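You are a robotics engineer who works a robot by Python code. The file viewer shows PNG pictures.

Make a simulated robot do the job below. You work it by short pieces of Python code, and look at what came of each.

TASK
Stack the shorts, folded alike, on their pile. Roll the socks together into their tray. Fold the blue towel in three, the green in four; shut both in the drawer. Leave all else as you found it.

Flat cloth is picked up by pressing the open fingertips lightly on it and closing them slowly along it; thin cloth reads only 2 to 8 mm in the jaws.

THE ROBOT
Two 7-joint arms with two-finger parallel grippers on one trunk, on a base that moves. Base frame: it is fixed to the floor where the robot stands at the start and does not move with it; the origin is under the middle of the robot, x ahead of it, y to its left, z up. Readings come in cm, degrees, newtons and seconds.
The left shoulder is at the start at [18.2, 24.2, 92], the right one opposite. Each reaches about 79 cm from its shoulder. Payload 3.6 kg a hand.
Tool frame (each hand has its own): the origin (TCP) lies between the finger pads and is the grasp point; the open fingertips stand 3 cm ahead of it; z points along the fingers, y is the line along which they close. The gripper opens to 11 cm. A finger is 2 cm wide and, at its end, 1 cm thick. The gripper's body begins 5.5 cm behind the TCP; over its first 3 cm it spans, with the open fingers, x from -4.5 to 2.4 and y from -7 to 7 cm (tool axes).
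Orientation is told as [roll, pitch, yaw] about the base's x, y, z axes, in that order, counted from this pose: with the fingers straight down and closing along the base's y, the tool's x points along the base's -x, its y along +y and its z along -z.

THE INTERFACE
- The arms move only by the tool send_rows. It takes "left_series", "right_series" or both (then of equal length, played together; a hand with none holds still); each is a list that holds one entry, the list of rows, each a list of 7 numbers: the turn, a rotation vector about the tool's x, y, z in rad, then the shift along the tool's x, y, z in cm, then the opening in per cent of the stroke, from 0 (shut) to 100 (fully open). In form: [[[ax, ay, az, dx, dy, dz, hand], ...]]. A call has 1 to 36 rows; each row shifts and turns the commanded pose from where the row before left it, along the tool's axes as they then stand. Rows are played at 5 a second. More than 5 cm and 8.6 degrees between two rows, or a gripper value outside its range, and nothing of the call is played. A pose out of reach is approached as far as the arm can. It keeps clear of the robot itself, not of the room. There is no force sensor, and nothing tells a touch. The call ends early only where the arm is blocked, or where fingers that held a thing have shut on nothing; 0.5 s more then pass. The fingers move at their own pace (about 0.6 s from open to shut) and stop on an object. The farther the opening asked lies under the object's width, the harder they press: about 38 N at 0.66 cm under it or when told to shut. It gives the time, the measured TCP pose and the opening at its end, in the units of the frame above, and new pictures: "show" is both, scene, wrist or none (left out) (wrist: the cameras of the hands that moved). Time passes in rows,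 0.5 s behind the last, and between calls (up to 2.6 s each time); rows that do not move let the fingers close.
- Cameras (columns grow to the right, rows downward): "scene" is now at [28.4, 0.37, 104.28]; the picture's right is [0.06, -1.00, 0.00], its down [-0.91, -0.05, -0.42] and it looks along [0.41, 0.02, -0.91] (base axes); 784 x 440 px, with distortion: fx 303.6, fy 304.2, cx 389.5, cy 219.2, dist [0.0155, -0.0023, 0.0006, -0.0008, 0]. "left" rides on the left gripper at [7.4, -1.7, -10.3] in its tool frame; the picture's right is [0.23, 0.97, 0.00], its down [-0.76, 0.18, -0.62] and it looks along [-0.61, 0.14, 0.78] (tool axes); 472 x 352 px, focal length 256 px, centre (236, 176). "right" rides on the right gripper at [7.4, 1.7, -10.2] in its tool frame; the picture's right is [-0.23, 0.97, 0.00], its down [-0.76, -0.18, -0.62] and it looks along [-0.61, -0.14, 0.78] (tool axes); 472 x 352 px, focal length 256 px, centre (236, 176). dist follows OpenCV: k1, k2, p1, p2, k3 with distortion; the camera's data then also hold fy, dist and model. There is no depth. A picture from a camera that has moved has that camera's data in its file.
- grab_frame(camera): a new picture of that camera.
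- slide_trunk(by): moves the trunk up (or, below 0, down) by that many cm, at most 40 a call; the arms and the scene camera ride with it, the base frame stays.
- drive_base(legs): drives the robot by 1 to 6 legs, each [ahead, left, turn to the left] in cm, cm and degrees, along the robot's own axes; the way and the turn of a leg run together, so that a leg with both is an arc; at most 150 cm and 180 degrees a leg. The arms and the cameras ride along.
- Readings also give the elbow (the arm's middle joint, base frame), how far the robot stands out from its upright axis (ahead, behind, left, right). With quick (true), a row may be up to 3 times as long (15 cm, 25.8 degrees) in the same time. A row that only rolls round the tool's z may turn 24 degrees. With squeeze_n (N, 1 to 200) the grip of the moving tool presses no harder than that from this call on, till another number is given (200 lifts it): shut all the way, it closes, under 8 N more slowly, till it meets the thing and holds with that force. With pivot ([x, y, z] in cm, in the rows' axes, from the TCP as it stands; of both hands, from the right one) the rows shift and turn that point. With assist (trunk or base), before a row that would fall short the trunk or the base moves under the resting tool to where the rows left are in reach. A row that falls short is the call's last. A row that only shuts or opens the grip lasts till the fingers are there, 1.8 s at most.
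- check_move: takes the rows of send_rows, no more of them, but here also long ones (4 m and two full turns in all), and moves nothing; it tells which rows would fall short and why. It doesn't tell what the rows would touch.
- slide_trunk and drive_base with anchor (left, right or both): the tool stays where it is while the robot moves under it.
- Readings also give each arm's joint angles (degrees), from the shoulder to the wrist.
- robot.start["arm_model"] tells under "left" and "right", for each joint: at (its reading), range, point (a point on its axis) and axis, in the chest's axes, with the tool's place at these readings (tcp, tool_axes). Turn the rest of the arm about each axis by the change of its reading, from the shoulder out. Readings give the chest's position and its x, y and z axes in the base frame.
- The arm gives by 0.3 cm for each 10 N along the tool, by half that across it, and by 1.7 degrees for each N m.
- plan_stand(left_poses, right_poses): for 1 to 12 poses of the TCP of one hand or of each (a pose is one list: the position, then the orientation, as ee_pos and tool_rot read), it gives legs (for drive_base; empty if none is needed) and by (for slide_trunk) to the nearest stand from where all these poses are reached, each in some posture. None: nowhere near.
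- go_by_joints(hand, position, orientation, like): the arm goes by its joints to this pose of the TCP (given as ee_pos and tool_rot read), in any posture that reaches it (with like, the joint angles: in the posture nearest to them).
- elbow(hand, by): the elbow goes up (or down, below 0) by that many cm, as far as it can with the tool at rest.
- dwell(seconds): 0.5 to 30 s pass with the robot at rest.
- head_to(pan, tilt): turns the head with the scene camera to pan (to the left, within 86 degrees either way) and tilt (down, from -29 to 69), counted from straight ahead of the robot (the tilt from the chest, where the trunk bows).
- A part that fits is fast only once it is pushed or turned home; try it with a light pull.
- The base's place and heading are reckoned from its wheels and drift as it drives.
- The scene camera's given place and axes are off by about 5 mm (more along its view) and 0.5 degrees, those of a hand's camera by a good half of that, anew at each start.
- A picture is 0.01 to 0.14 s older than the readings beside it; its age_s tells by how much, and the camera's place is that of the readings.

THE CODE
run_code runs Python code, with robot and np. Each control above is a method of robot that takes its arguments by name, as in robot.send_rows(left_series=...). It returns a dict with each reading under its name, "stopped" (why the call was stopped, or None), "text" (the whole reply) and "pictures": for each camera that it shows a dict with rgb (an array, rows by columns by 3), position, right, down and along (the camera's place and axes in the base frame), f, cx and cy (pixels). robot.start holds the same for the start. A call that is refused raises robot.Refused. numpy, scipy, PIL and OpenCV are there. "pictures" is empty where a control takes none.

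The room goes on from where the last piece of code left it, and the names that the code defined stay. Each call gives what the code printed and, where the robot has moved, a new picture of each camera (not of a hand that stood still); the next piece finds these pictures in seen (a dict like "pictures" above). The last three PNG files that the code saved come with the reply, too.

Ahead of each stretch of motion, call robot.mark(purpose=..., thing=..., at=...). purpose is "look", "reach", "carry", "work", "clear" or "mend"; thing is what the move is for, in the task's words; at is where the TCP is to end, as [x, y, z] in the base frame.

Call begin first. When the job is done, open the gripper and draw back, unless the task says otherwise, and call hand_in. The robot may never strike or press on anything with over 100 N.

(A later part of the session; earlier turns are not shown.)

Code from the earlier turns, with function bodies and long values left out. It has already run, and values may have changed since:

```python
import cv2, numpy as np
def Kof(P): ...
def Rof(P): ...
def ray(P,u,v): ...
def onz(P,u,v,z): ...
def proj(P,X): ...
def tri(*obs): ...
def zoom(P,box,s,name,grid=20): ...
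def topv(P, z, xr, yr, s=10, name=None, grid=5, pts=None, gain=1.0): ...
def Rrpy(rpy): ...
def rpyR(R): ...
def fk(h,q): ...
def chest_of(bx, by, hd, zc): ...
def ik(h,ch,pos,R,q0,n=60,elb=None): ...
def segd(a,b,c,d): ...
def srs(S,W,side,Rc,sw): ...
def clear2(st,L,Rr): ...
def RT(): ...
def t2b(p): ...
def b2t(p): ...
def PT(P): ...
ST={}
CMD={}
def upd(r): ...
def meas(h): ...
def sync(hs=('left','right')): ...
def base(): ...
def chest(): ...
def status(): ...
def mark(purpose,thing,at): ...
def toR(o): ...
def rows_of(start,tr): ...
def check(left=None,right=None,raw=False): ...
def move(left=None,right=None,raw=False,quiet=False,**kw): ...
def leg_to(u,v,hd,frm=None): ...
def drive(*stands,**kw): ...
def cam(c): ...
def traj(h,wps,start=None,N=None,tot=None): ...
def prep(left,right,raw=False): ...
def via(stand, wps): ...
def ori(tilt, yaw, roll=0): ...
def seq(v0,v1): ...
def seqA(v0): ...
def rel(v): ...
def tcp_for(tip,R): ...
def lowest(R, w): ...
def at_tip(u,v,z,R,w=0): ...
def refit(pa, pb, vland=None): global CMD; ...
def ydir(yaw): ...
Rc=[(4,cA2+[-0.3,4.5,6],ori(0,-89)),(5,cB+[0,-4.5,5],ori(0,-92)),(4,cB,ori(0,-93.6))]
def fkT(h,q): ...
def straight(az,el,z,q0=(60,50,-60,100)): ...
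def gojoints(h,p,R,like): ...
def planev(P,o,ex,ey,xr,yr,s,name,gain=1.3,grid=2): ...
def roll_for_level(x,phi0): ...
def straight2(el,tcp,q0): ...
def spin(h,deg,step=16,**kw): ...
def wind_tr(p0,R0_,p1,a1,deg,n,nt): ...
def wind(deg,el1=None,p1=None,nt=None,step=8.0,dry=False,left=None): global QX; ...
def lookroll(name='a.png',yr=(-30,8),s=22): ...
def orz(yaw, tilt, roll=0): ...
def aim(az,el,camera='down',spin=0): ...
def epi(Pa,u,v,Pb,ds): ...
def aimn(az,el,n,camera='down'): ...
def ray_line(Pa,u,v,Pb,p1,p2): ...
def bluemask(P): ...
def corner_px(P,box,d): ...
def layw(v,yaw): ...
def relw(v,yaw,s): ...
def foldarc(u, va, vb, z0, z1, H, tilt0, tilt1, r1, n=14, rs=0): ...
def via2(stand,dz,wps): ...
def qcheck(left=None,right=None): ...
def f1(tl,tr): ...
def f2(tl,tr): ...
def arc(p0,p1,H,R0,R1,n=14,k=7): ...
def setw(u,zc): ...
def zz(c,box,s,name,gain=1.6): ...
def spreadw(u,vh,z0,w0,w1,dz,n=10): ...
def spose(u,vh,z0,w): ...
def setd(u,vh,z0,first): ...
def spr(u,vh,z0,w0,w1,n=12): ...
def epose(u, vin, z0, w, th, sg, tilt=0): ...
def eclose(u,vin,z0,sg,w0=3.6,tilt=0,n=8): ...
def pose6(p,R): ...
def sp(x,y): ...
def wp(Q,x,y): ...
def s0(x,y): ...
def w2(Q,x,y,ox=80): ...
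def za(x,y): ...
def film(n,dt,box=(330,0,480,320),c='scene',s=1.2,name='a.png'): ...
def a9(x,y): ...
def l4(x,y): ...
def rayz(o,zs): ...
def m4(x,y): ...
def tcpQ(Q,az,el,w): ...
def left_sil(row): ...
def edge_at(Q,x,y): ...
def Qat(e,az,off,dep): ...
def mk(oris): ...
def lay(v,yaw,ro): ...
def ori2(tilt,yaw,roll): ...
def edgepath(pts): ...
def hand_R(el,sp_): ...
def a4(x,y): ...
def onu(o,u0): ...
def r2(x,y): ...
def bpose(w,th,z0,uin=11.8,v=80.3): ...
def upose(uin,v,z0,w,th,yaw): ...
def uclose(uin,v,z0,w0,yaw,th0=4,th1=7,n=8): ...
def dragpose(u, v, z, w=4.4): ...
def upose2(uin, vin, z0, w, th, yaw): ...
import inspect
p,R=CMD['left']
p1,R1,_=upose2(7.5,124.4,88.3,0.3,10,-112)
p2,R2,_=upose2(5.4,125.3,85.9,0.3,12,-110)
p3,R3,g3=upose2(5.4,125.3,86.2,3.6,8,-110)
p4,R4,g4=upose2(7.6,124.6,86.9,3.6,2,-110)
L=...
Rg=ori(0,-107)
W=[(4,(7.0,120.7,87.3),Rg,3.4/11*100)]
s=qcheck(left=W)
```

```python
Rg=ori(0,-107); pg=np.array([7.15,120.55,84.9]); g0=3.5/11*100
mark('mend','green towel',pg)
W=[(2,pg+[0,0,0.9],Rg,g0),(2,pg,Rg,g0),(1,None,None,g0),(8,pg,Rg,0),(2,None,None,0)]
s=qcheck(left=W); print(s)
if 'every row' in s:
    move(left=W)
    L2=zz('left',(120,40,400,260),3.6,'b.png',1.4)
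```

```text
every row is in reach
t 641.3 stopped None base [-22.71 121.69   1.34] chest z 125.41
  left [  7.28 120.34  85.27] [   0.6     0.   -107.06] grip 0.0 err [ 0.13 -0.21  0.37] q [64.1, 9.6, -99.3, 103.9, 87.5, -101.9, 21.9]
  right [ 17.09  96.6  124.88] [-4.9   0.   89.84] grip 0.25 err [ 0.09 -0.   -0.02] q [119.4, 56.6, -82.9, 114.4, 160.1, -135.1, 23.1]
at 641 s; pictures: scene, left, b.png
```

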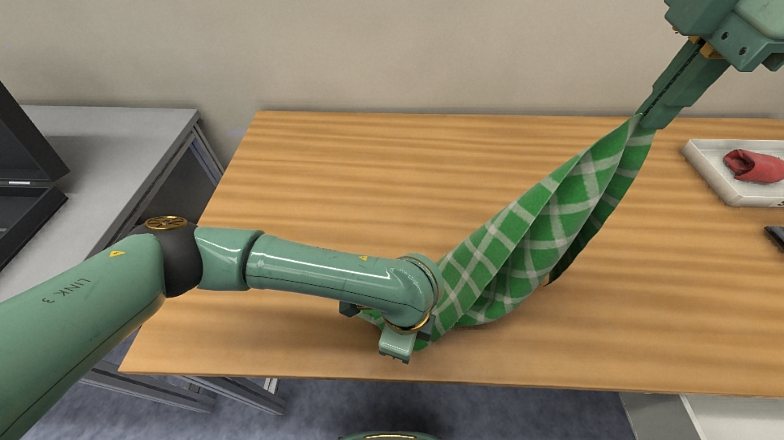

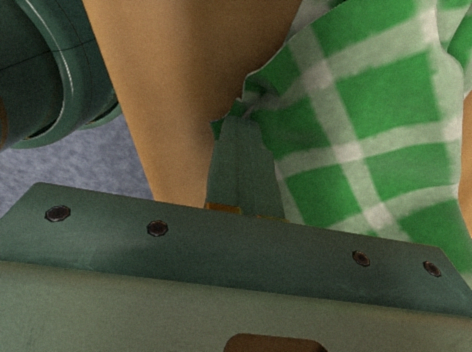

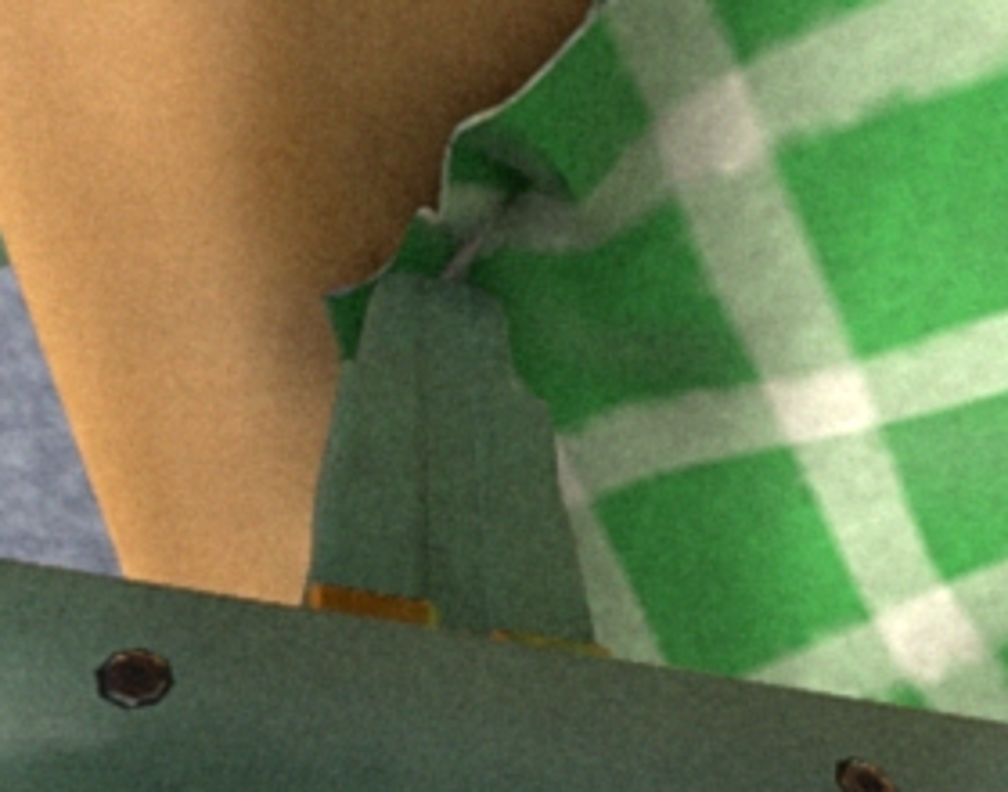

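```python
mark('mend','green towel',(7.0,120.6,87.6))
W=[(2,pg+[0,0,1.2],Rg,0),(3,pg+[-0.3,0.2,2.8],Rg,4.6/11*100)]
move(left=W)
L2=zz('left',(120,40,400,260),3.6,'b.png',1.4)
topv(L2,82.3,(-2,16),(112,130),s=45,name='c.png',grid=2,gain=1.3)
```

```text
t 642.7 stopped None base [-22.71 121.69   1.34] chest z 125.4
  left [  6.9  120.63  87.67] [   0.4     0.   -107.06] grip 4.57 err [ 0.05 -0.12 -0.03] q [67.2, 10.2, -99.0, 107.9, 91.6, -104.1, 25.4]
  right [ 17.12  96.59 124.89] [-4.9   0.   89.84] grip 0.25 err [ 0.12 -0.01 -0.01] q [119.4, 56.6, -82.9, 114.3, 160.2, -135.1, 23.1]
at 643 s; pictures: scene, left, b.png, c.png
```

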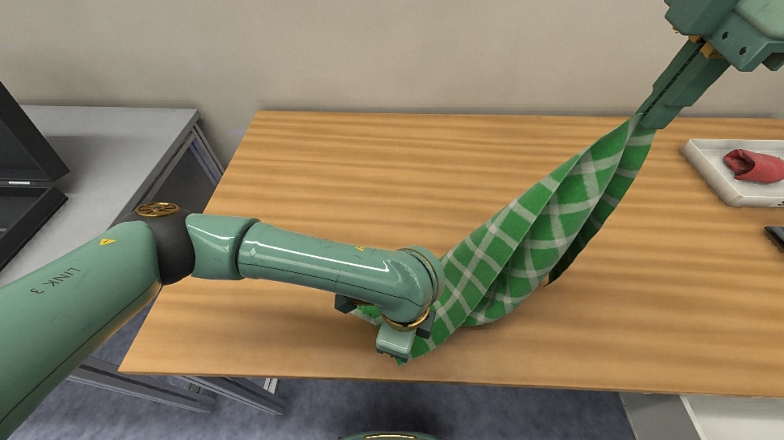

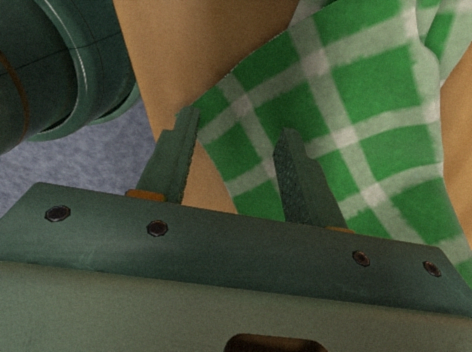

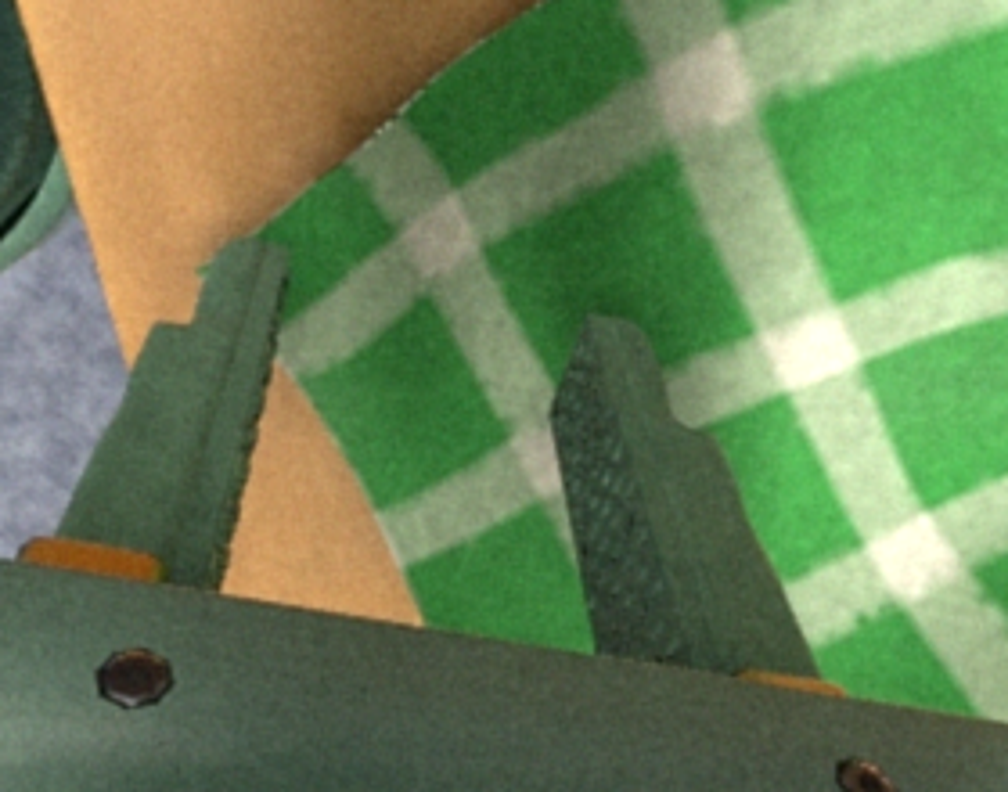

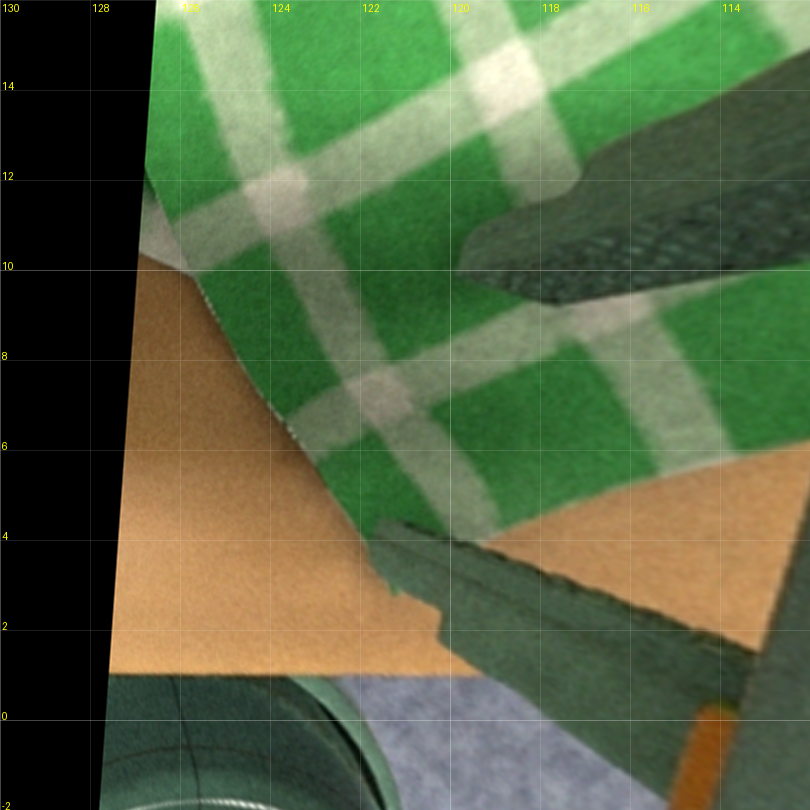

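```python
Rg=ori(1,-107); pg=np.array([6.5,120.25,85.05]); g0=5.4/11*100
mark('mend','green towel',pg)
W=[(3,pg+[0,0,0.9],Rg,g0),(2,pg,Rg,g0),(1,None,None,g0),(7,pg,Rg,1.9/11*100)]
s=qcheck(left=W); print(s)
if 'every row' in s:
    move(left=W)
    L2=zz('left',(120,40,400,260),3.6,'b.png',1.4)
```

```text
every row is in reach
t 647.0 stopped None base [-22.71 121.68   1.34] chest z 125.39
  left [  6.6  120.13  85.27] [   1.5     0.2  -107.06] grip 1.73 err [ 0.1  -0.12  0.22] q [63.5, 9.3, -99.7, 105.2, 86.3, -102.9, 24.0]
  right [ 17.09  96.59 124.88] [-4.9   0.   89.74] grip 0.25 err [ 0.09 -0.01 -0.02] q [119.5, 56.6, -82.9, 114.3, 160.2, -135.1, 23.1]
at 647 s; pictures: scene, left, b.png
```

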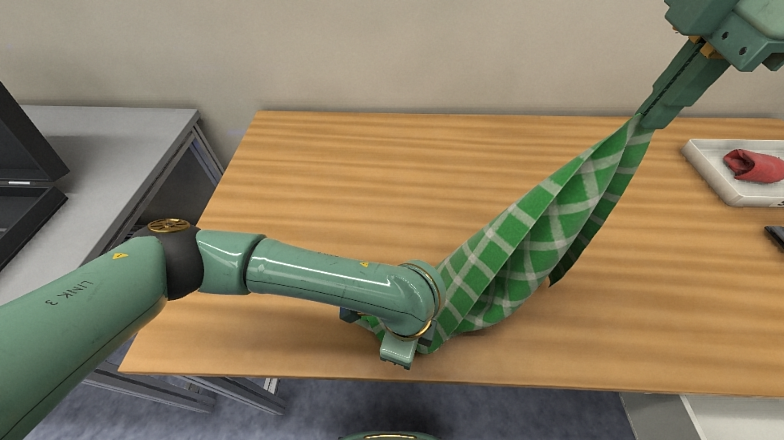

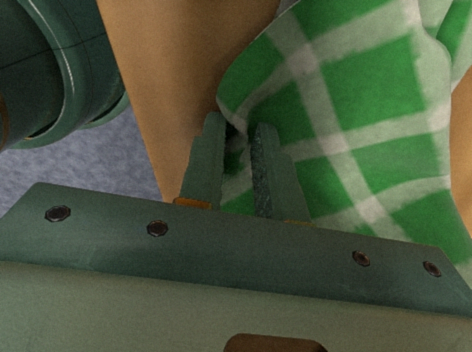

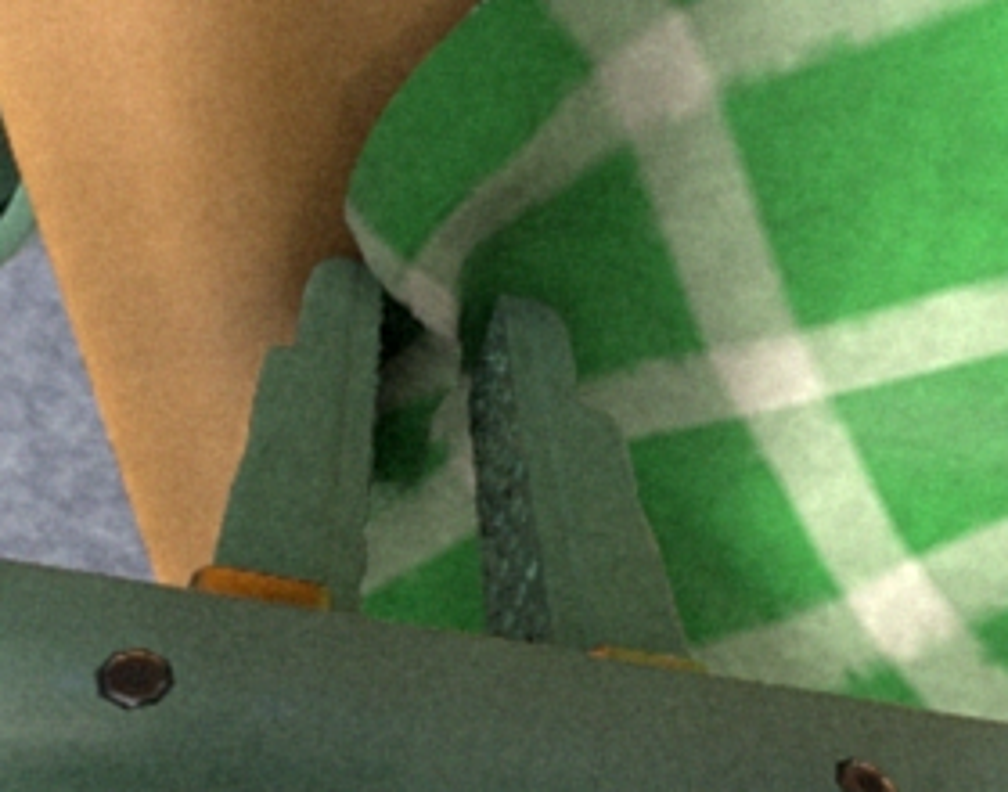

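```python
move(left=[(4,pg+[0,0,0.05],Rg,0),(2,None,None,0)])
L2=zz('left',(120,40,400,260),3.6,'b.png',1.4)
```

```text
t 649.4 stopped None base [-22.71 121.69   1.34] chest z 125.39
  left [  6.57 120.09  85.29] [   1.      0.2  -107.16] grip 0.25 err [ 0.07 -0.16  0.19] q [63.6, 9.2, -99.6, 104.9, 86.9, -102.9, 23.7]
  right [ 17.07  96.61 124.89] [-4.9   0.   89.84] grip 0.25 err [ 0.07  0.01 -0.01] q [119.4, 56.6, -82.9, 114.3, 160.2, -135.1, 23.1]
at 649 s; pictures: scene, left, b.png
```

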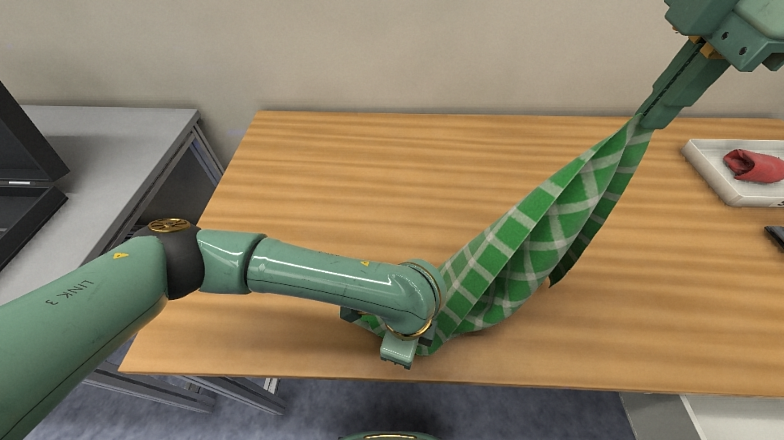

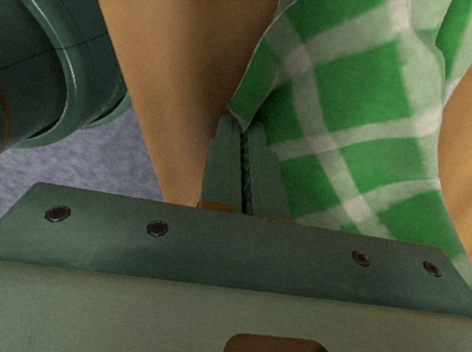

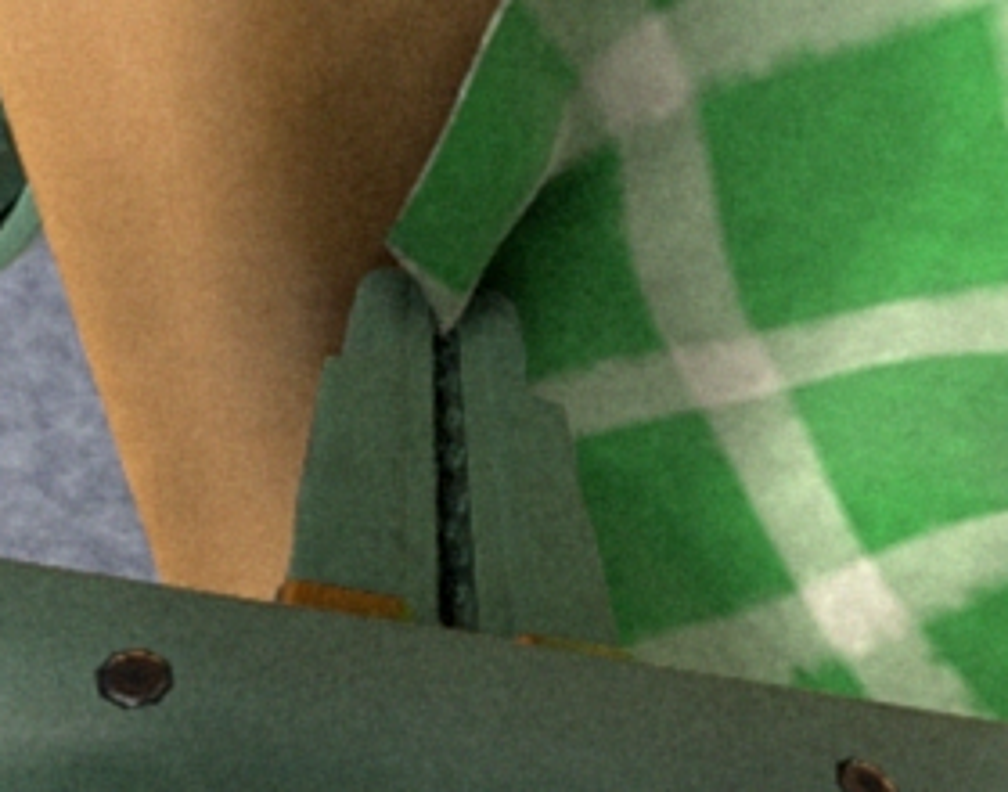

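```python
mark('mend','green towel',(17,144,124.5))
W=[(4,(7.5,122,92),ori(2,-107),0),(7,(12.5,133,110),ori(4,-105,-8),0),(7,(17,144,124.5),ori(5,-100,-15),0)]
s=qcheck(left=W); print(s)
if 'every row' in s:
    move(left=W)
    S=zz('scene',(0,0,784,440),1.6,'a.png',1.2)
print({k:v for k,v in ST.items() if 'stand' in k or 'out' in k})
```

```text
every row is in reach
t 653.4 stopped None base [-22.71 121.69   1.34] chest z 125.37
  left [ 16.93 143.93 124.47] [   7.9   -13.8  -100.46] grip 0.25 err [-0.07 -0.07 -0.03] q [107.9, 55.6, -70.9, 113.8, 153.2, -120.8, 4.8]
  right [ 17.12  96.6  124.88] [-4.9  -0.1  89.74] grip 0.25 err [ 0.12  0.   -0.02] q [119.5, 56.6, -82.9, 114.3, 160.2, -135.1, 23.1]
{'stands out': [46.0, 32.0, 55.0, 56.0], "left joints allow a turn about the tool's z of": [200.0, -210.0], "right joints allow a turn about the tool's z of": [190.0, -200.0], 'right hand out of reach, approached as far as the arm can': 'row 4 (row 4: joint 2 at its end (1 is at the shoulder); short by 0.8 cm and 1.0 degrees)'}
at 654 s; pictures: scene, left, a.png
```

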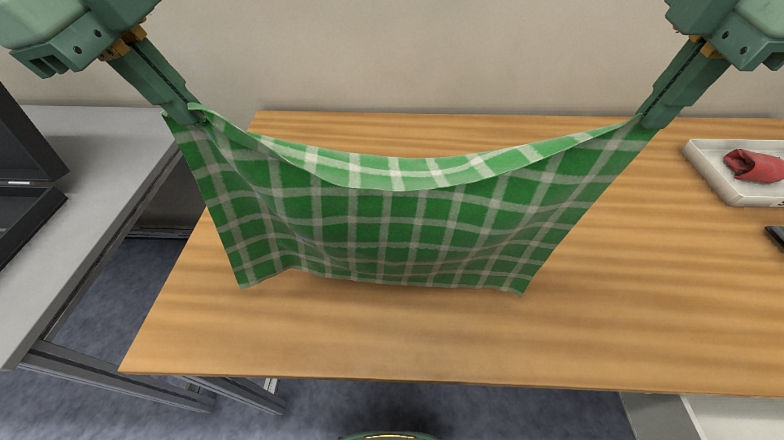

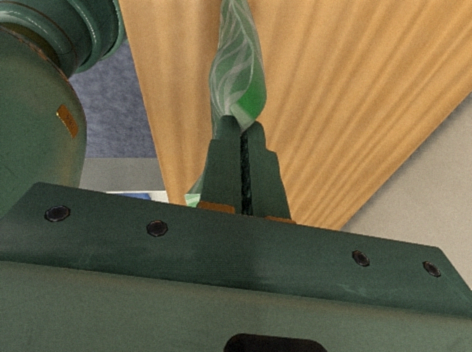

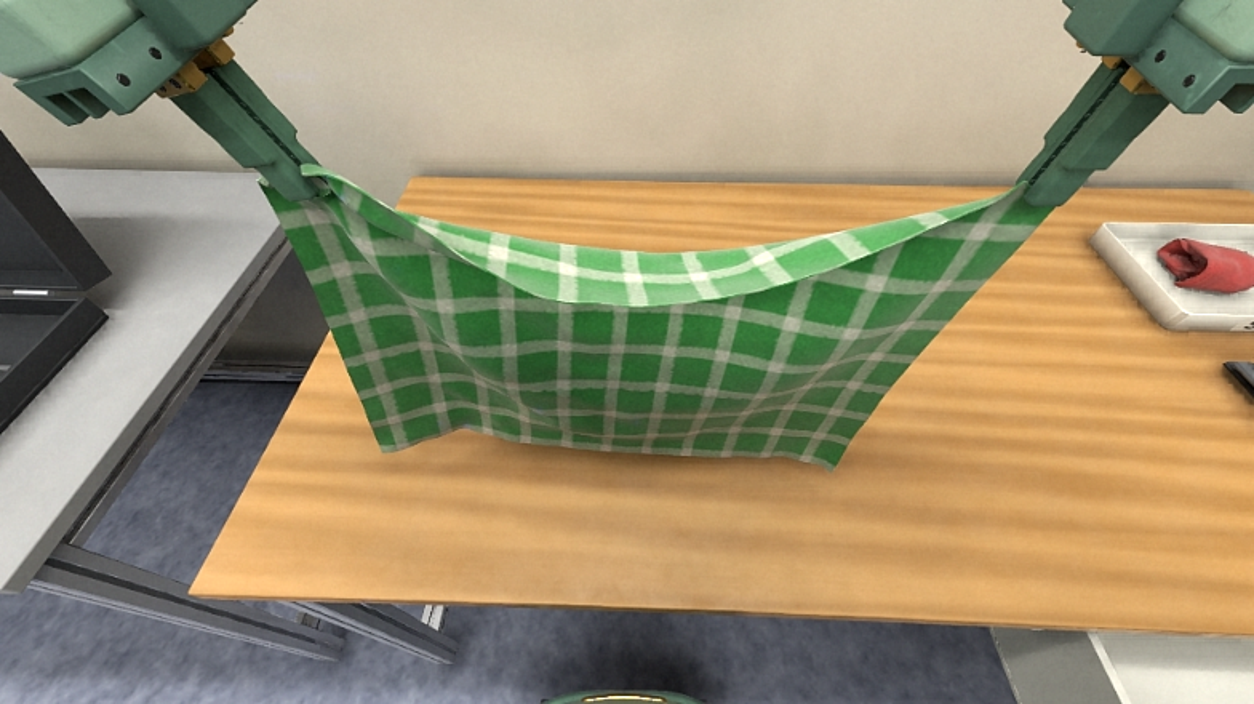

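```python
for px in[(119,372),(257,110),(400,380),(784,394),(0,367),(198,109)]: print(px,onz(S,*px,82.2))
for px in[(213,408),(282,410)]: print(px,onz(S,*px,0))
topv(S,82.2,(-10,75),(80,200),s=9,name='c.png',grid=5,gain=1.2)
zz(S,(130,80,290,200),6,'b.png',1.5)
```

```text
(119, 372) [  1.07 168.58  82.2 ]
(257, 110) [ 80.19 168.02  82.2 ]
(400, 380) [  0.6  120.45  82.2 ]
(784, 394) [ 0.32 57.37 82.2 ]
(0, 367) [  1.61 189.23  82.2 ]
(198, 109) [ 80.18 187.6   82.2 ]
(213, 408) [  4.45 191.29   0.  ]
(282, 410) [  4.18 164.26   0.  ]
at 654 s; pictures: c.png, b.png
```

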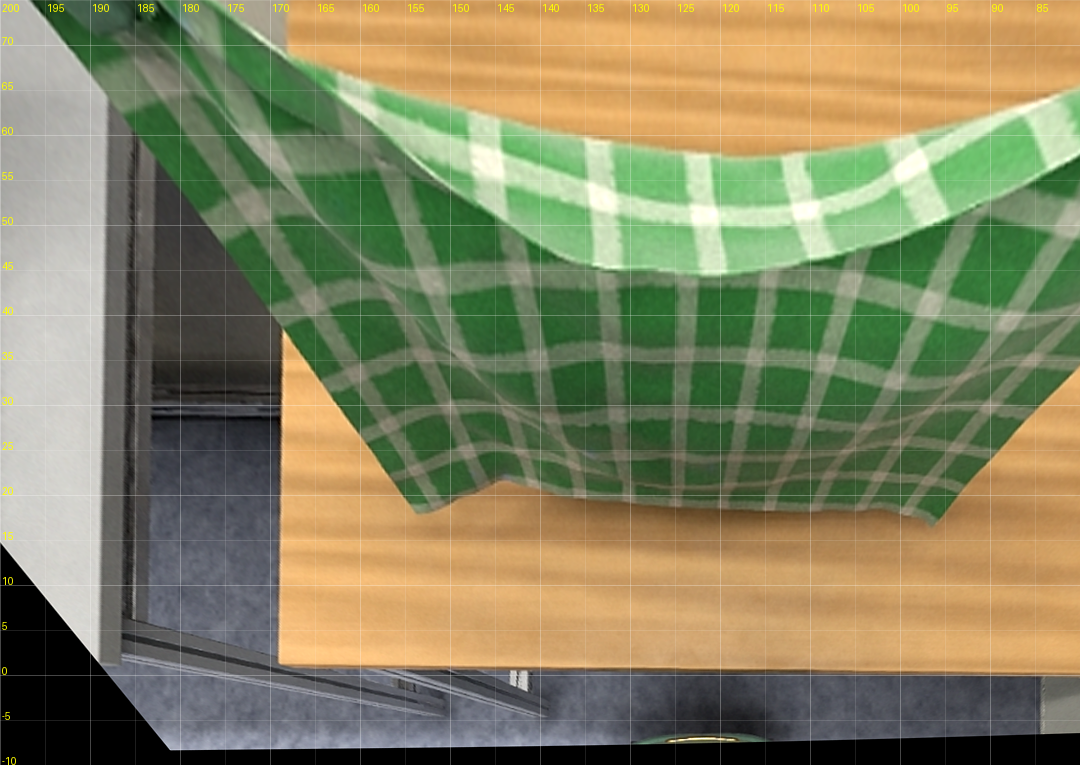

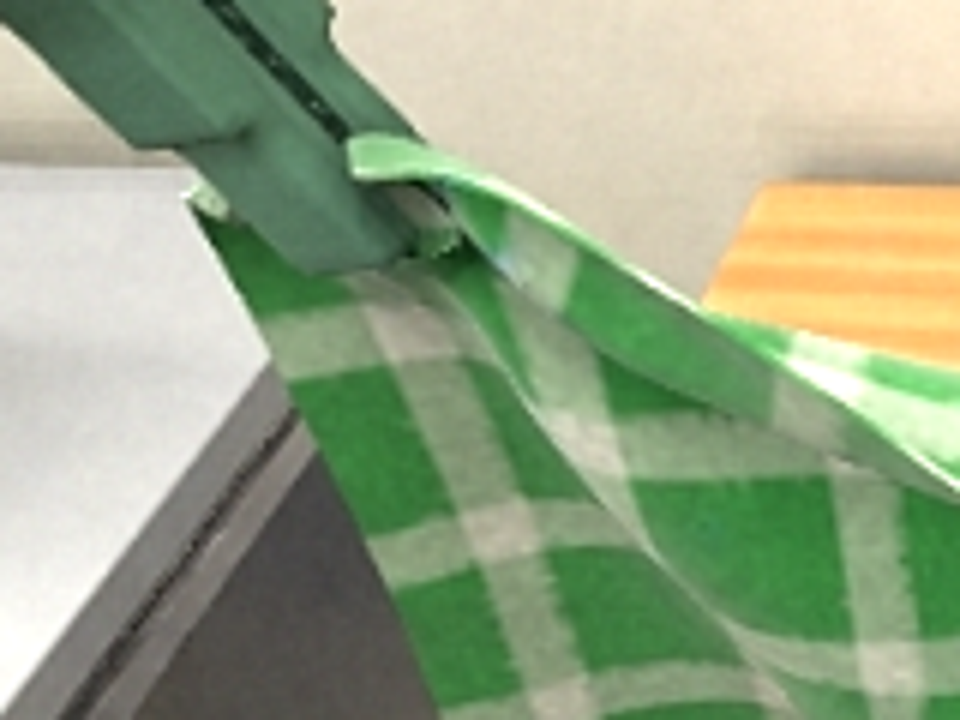

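```python
def f2(u,tilt,yaw,ve=168.7):
    return dict(pre=([u,ve+5,92],ori(tilt,yaw,-30)),g=([u,ve+1.5,85],ori(tilt,yaw,-30)),mid=([u,ve-12,98],ori(tilt,yaw,-15)),
      top=([u,ve-24.5,109],ori(tilt,yaw,0)),mid2=([u,ve-38,99],ori(tilt,yaw,12)),end=([u,ve-52,86],ori(tilt,yaw,25)))
N=f2(5.3,15,0); F=f2(21.2,0,0)
for st in[(-35,165,0),(-35,175,0),(-35,170,-20),(-33,180,-35),(-38,155,10)]:
    Wl=via(st,[(6,[F['pre'][0][0],st[1]+22,105],F['pre'][1],0)]+[(4,*F[k],0) for k in('pre','g','mid','top','mid2','end')])
    Wr=via(st,[(6,[N['pre'][0][0],st[1]-10,105],N['pre'][1],0)]+[(4,*N[k],0) for k in('pre','g','mid','top','mid2','end')])
    out=[]
    for n in(3,5,7):
        try: out.append(qcheck(left=Wl[:n],right=Wr[:n])[:260])
        except Exception as e: out.append('ERR '+str(e)[:150])
    print(st); [print('   ',o) for o in out]
```

```text
(-35, 165, 0)
    every row is in reach
    left hand would fall short: row 31, 32, 33, 34, 35, 36 (row 31: joint 2 at its end (1 is at the shoulder); short by 0.7 cm and 1.0 degrees; no clear posture reaches the last pose from here; it does with the base 14.1 cm ahead and -14.1 to the left
    left hand would fall short: row 24, 25, 26, 27, 28, 29, 30, 31, 32, 33, 34, 35, 36 (row 24: joint 2 at its end (1 is at the shoulder); short by 4.2 cm and 3.0 degrees; no clear posture reaches the last pose from here; it does with the base 0.0 cm ahead and -45
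(-35, 175, 0)
    every row is in reach
    left hand would fall short: row 27, 28, 29, 30, 31, 32, 33, 34, 35, 36 (row 27: the arm is stretched; short by 5.6 cm and 4.0 degrees; no clear posture reaches the last pose from here; it does with the base 14.1 cm ahead and -14.1 to the left
    left hand would fall short: row 20, 21, 22, 23, 24, 25, 26, 27, 28, 29, 30, 31, 32, 33, 34, 35, 36 (row 20: the arm is stretched; short by 3.7 cm and 3.0 degrees; no clear posture reaches the last pose from here; it does with the base 0.0 cm ahead and -60.0 to
(-35, 170, -20)
    right hand would fall short: row 20, 21, 22, 23, 24 (row 20: joint 2 at its end (1 is at the shoulder); short by 1.0 cm and 0.0 degrees; no clear posture reaches the last pose from here; it does with the base 7.1 cm ahead and 7.1 to the left; it does with the 
    left hand would fall short: row 35, 36 (row 35: the arm is stretched; short by 2.6 cm and 2.0 degrees; no clear posture reaches the last pose from here; it does with the base 10.0 cm ahead and 0.0 to the left; it does with the tool turned by [-16.0, -25.0, 0.0
    left hand would fall short: row 26, 27, 28, 29, 30, 31, 32, 33, 34, 35, 36 (row 26: the arm is stretched; short by 1.5 cm and 1.0 degrees; no clear posture reaches the last pose from here; it does with the base 21.2 cm ahead and -21.2 to the left and the trunk
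(-33, 180, -35)
    right hand would fall short: row 19, 20, 21, 22, 23, 24, 25, 26, 27, 28, 29, 30, 31, 32, 33, 34, 35 (row 19: joint 2 at its end (1 is at the shoulder); short by 1.2 cm and 0.0 degrees
    left hand would fall short: row 35, 36 (row 35: the arm is stretched; short by 1.1 cm and 1.0 degrees; no clear posture reaches the last pose from here; it does with the base 10.0 cm ahead and 0.0 to the left; it does with the tool turned by [-9.0, -29.0, 0.0]
    left hand would fall short: row 26, 27, 28, 29, 30, 31, 32, 33, 34, 35, 36 (row 26: the arm is stretched; short by 1.7 cm and 2.0 degrees; no clear posture reaches the last pose from here; it does with the base 31.8 cm ahead and -31.8 to the left and the trunk
(-38, 155, 10)
    left hand would fall short: row 21, 22, 23, 24, 25, 26, 28, 30 (row 21: the arm would meet the other arm; short by 1.4 cm and 0.0 degrees | right hand would fall short: row 21, 22, 23 (row 21: joint 2 at its end (1 is at the shoulder); short by 2.9 cm and 0.0 
    left hand would fall short: row 16, 17, 18, 19, 20, 21, 22, 23, 24, 25, 26, 27, 28, 29, 30, 31, 32, 33, 34, 35, 36 (row 16: the arm would meet the other arm; short by 2.4 cm and 0.0 degrees; no clear posture reaches the last pose from here; it does with the ba
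    left hand would fall short: row 12, 13, 14, 15, 16, 17, 18, 19, 20, 21, 22, 23, 24, 25, 26, 27, 28, 29, 30, 31, 32, 33, 34, 35, 36 (row 12: the arm would meet the other arm; short by 2.3 cm and 0.0 degrees; no clear posture reaches the last pose from here; it
at 657 s; pictures: scene
```

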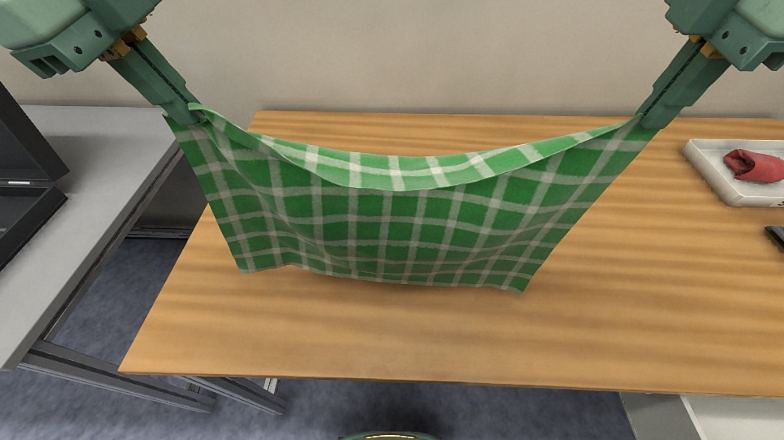

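```python
refit((1.3,168.6),(0.55,57.37),((1.3,168.6),168.0))
print(base(),CMD['left'][0],CMD['right'][0])
mark('carry','green towel',(6.5,166,124.5))
drive((-33.5,143.5,0))
S=zz('scene',(0,0,784,440),1.6,'a.png',1.2)
```

```text
{'x': 42.29331184346651, 'y': -37.71964333527691, 'th': -9.125218902923038}
(np.float64(-23.69220463117522), np.float64(120.93274652829741), 1.7252189029230376) [ 15.87 143.51 124.5 ] [ 16.19  96.11 124.9 ]
t 659.2 stopped None base [-34.14 144.24  -0.37] chest z 125.37
  left [  6.5  165.51 124.43] [   7.9   -13.8  -101.77] grip 0.25 err [0. 0. 0.] q [107.8, 55.5, -70.9, 113.8, 153.1, -120.8, 4.7]
  right [  5.45 118.17 124.92] [-4.9   0.   88.43] grip 0.25 err [0. 0. 0.] q [119.5, 56.6, -82.9, 114.3, 160.2, -135.1, 23.1]
at 659 s; pictures: scene, right, left, a.png
```

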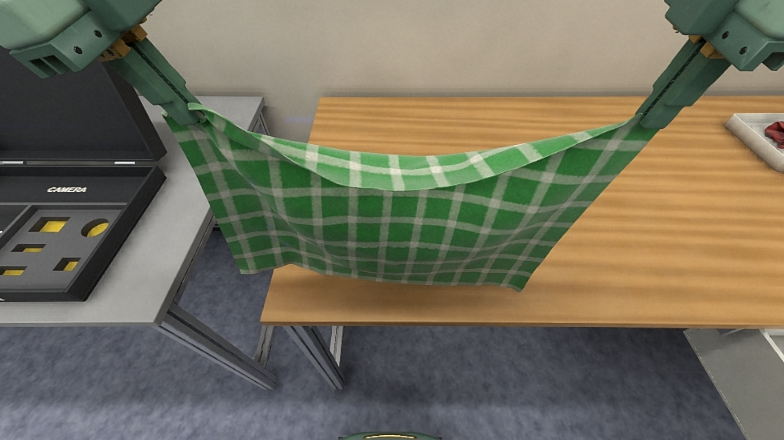

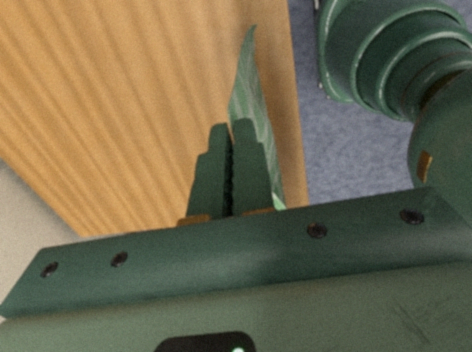

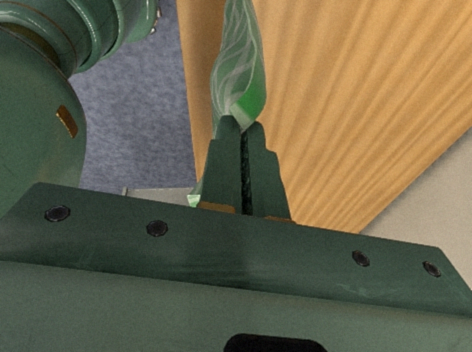

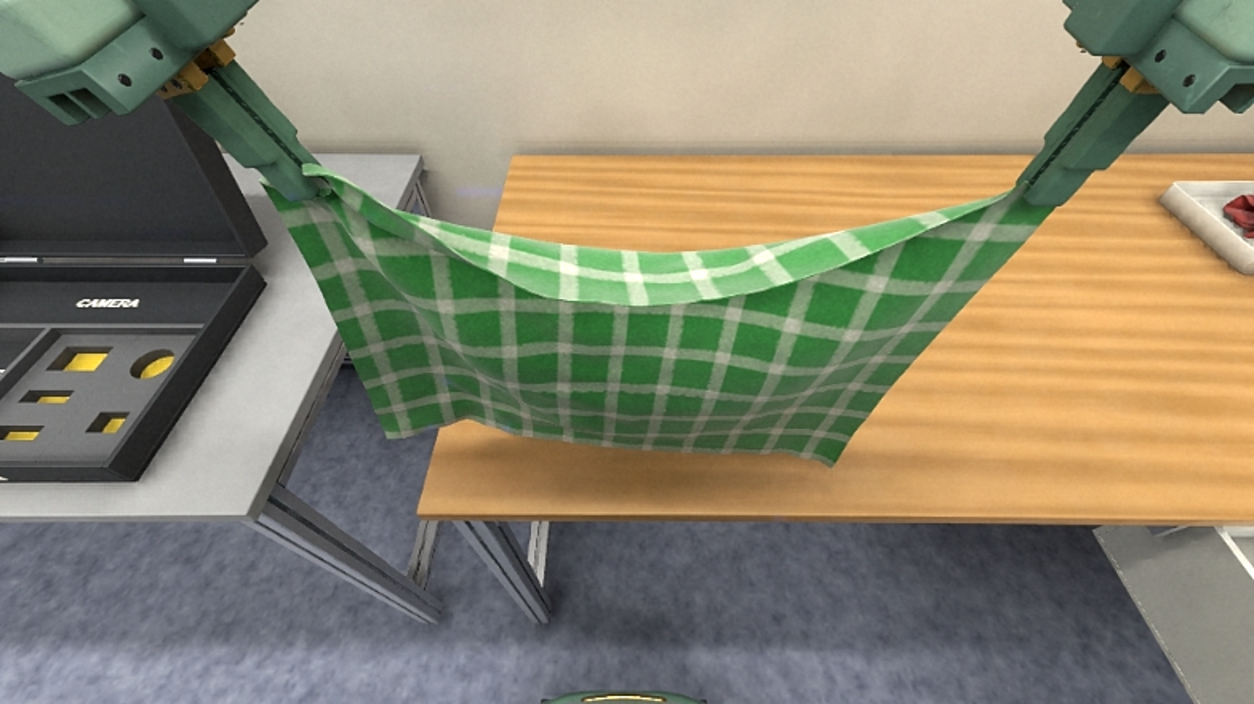

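```python
for px in[(261,321),(320,97),(500,324),(784,326)]: print(px,onz(S,*px,82.2))
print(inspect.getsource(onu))
for px in[(242,273),(292,262),(400,280),(480,284),(522,291)]: print(px,onu(S,*px,6.0),onu(S,*px,8.0))
zz(S,(215,220,555,335),3.5,'b.png',1.4)
Lc=cam('left'); Rc=cam('right')
zz(Rc,(180,0,330,230),4,'c.png',1.5);
```

```text
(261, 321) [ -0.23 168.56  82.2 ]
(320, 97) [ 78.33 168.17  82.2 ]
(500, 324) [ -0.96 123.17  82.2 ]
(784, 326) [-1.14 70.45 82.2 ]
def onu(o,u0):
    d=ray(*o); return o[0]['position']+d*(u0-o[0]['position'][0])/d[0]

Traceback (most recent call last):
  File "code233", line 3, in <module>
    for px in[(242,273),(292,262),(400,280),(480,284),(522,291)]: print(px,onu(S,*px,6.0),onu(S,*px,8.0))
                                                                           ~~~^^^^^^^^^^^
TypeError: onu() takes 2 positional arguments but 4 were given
at 659 s; pictures: none, as the robot has not moved
```

```python
for px in[(242,273),(292,262),(400,280),(480,284),(522,291)]: print(px,onu((S,*px),4.5),onu((S,*px),6.5),onu((S,*px),8.5))
zz(S,(215,220,555,335),3.5,'b.png',1.4)
Lc=cam('left'); Rc=cam('right')
for px in[(287,0),(297,100),(306,200)]: print('R edge',onz(Rc,*px,82.2))
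for px in[(176,0),(186,100),(196,180)]: print('L edge',onz(Lc,*px,82.2))
zz(Rc,(180,0,330,230),4,'c.png',1.5);
```

```text
(242, 273) [  4.5  169.68  92.43] [  6.5  171.7   88.67] [  8.5  173.72  84.92]
(292, 262) [  4.5  160.12  96.12] [  6.5  161.38  92.65] [  8.5  162.65  89.19]
(400, 280) [  4.5  142.18  89.52] [  6.5  142.03  85.53] [  8.5  141.87  81.55]
(480, 284) [  4.5  127.25  87.84] [  6.5  125.91  83.72] [  8.5  124.57  79.6 ]
(522, 291) [  4.5  118.41  84.81] [  6.5  116.38  80.45] [  8.5  114.34  76.1 ]
R edge [ -0.24 116.63  82.2 ]
R edge [  0.08 134.59  82.2 ]
R edge [  0.89 164.58  82.2 ]
L edge [ -0.24 157.88  82.2 ]
L edge [ -0.73 137.64  82.2 ]
L edge [ -0.86 105.76  82.2 ]
at 661 s; pictures: b.png, c.png
```

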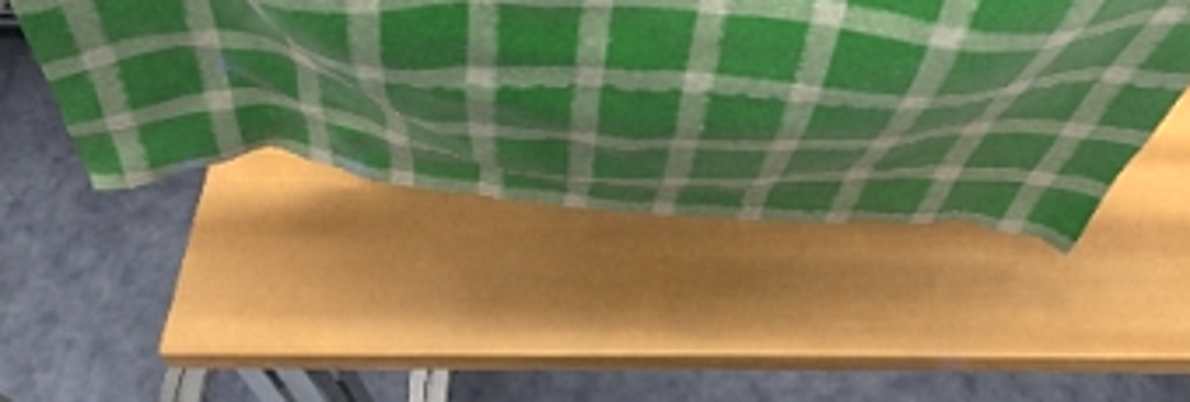

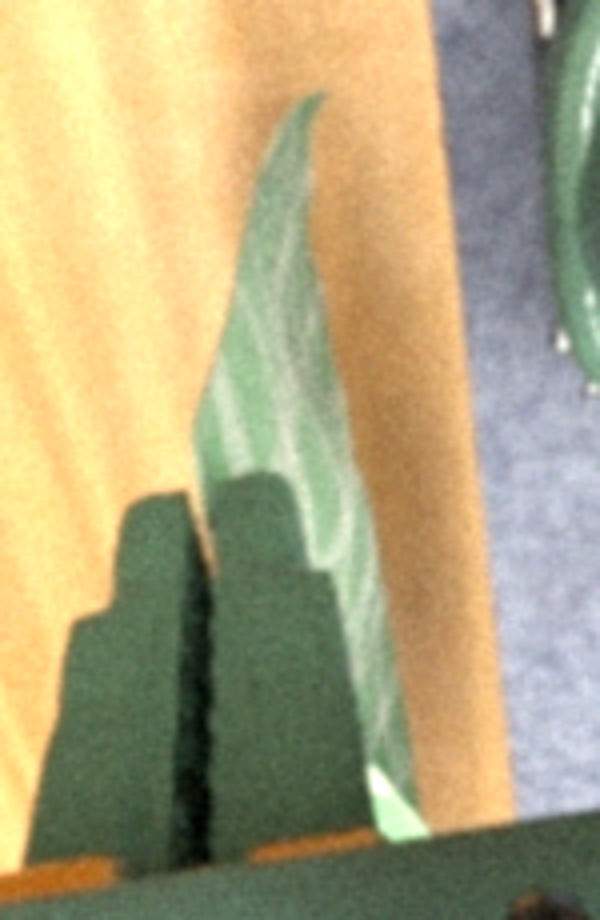

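```python
print(tri((S,522,291),(Rc,261.2,23.2)))
mark('work','green towel',(7.5,168.4,120.3))
Wl=[(6,(7.5,168.4,120.3),ori(5,-100,-12),0)]; Wr=[(6,(7.0,118.0,123.2),ori(5,90),0)]
s=qcheck(left=Wl,right=Wr); print(s)
if 'every row' in s:
    move(left=Wl,right=Wr)
    S=zz('scene',(100,60,700,360),2.1,'a.png',1.2); Rc=cam('right'); Lc=cam('left')
    zz(Rc,(160,0,330,230),4,'c.png',1.3); zz(Lc,(160,0,330,230),4,'b.png',1.3)
```

```text
(array([  4.49, 118.48,  84.91]), [0.042446658433794866, 0.042446658433802936])
every row is in reach
t 662.8 stopped None base [-34.13 144.22  -0.37] chest z 125.39
  left [  7.55 168.34 120.29] [   7.    -11.2  -100.37] grip 0.25 err [ 0.05 -0.06 -0.01] q [102.0, 59.5, -71.5, 115.1, 147.0, -120.1, 0.6]
  right [  6.97 117.98 123.13] [-5.3  -0.1  90.03] grip 0.25 err [-0.03 -0.02 -0.07] q [114.8, 56.4, -81.1, 113.4, 155.2, -133.4, 19.0]
at 664 s; pictures: scene, right, left, a.png, c.png, b.png
```

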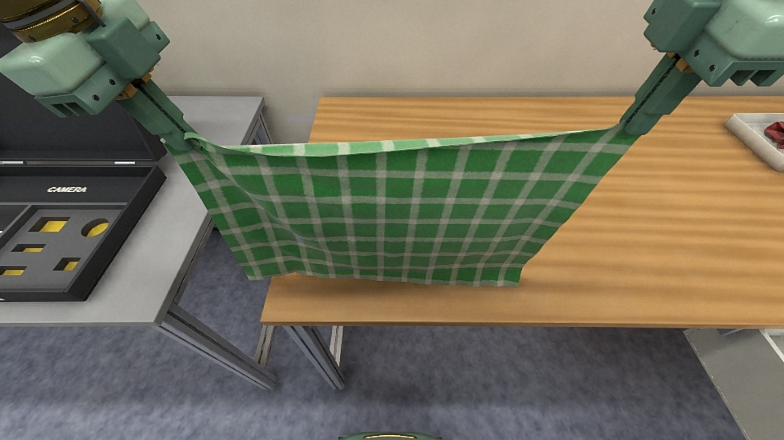

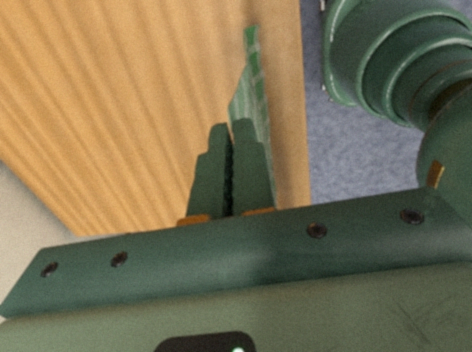

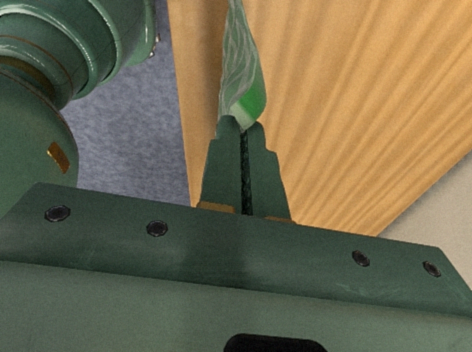

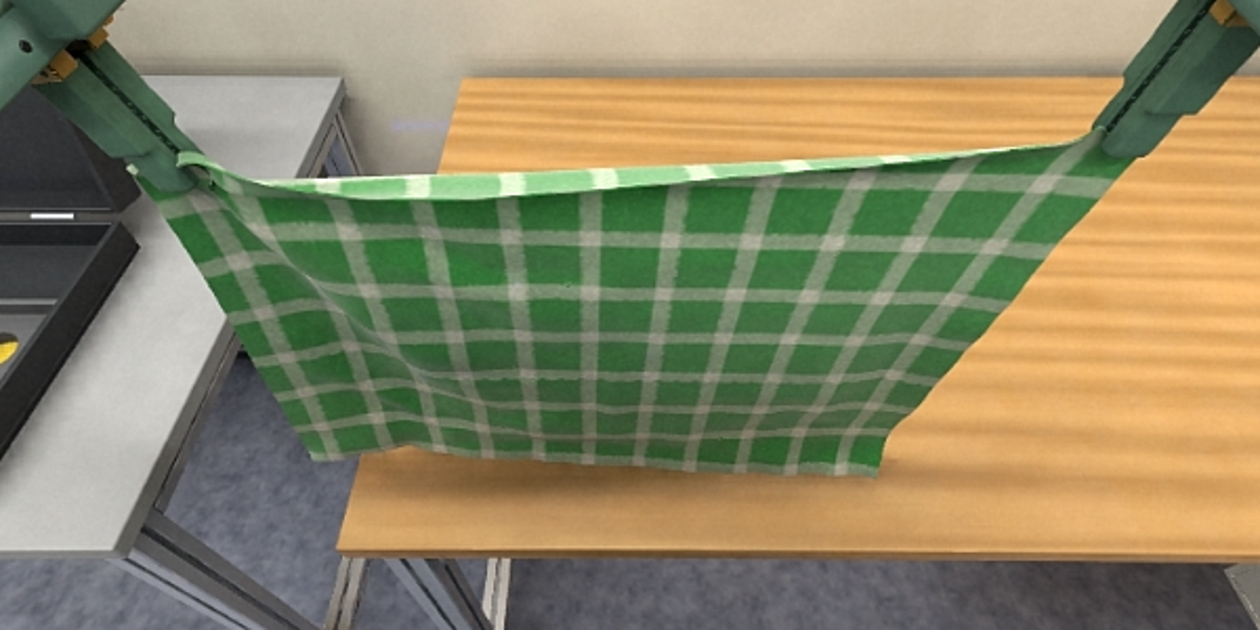

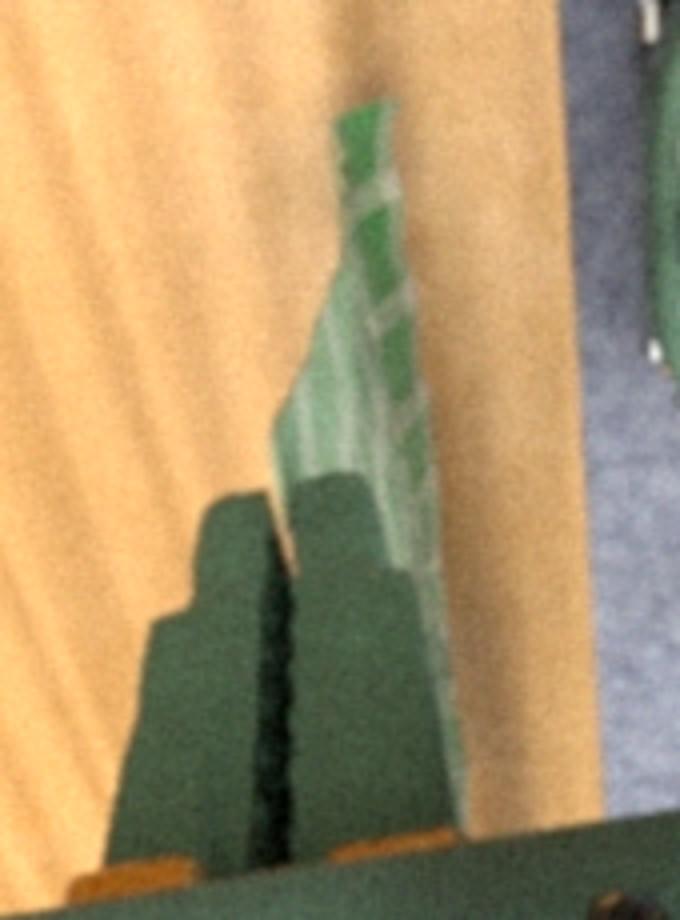

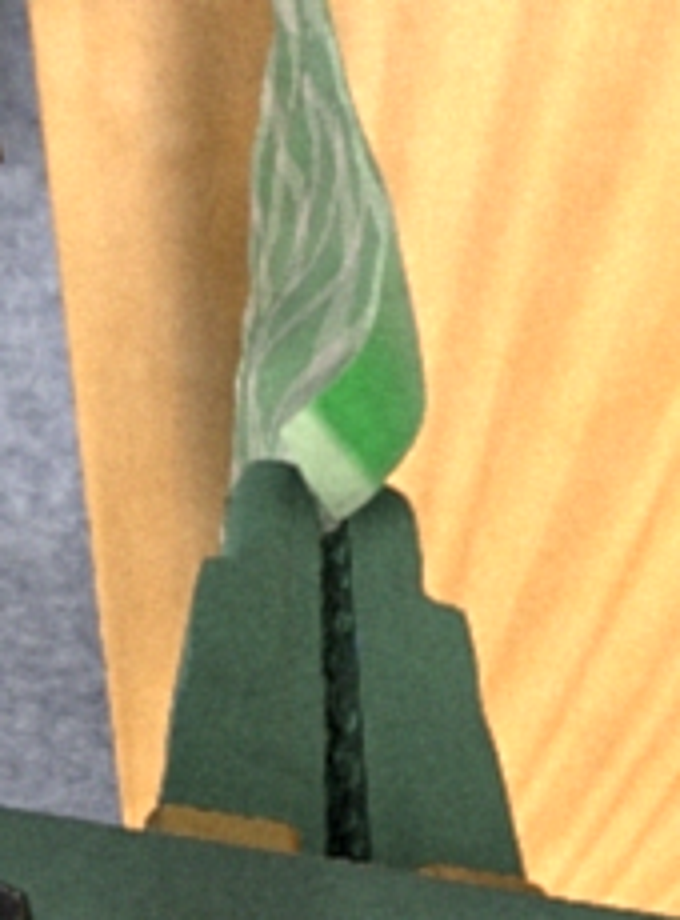

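```python
print(tri((S,518.6,287.1),(Rc,258.7,25)))
for px in[(248.1,279),(295,272),(400,280.5)]: print(px,onu((S,*px),5.5),onu((S,*px),6.5),onu((S,*px),7.5))
print(onz(S,261,321,82.2),onz(S,270,283,82.2))
def fold1(dl=0):
    Wl=[(3,(10.0,168.2,116.3),ori(6,-100,-12),0),(8,(29.5,168.2,97.3),ori(14,-100,-12),0)]
    Wr=[(3,(9.5,117.8,119.3),ori(6,90),0),(8,(29.0,117.8,100.2),ori(14,90),0)]
    return Wl,Wr
Wl,Wr=fold1(); print(qcheck(left=Wl,right=Wr))
```

```text
(array([  6.41, 118.33,  83.25]), [0.39275774118375195, 0.3927577411837484])
(248.1, 279) [  5.5  170.46  88.2 ] [  6.5  171.46  86.23] [  7.5  172.46  84.27]
(295, 272) [  5.5  161.12  90.82] [  6.5  161.76  88.96] [  7.5  162.41  87.09]
(400, 280.5) [  5.5  142.11  87.32] [  6.5  142.03  85.32] [  7.5  141.95  83.32]
[ -0.23 168.56  82.2 ] [  7.62 168.76  82.2 ]
every row is in reach
at 664 s; pictures: scene
```

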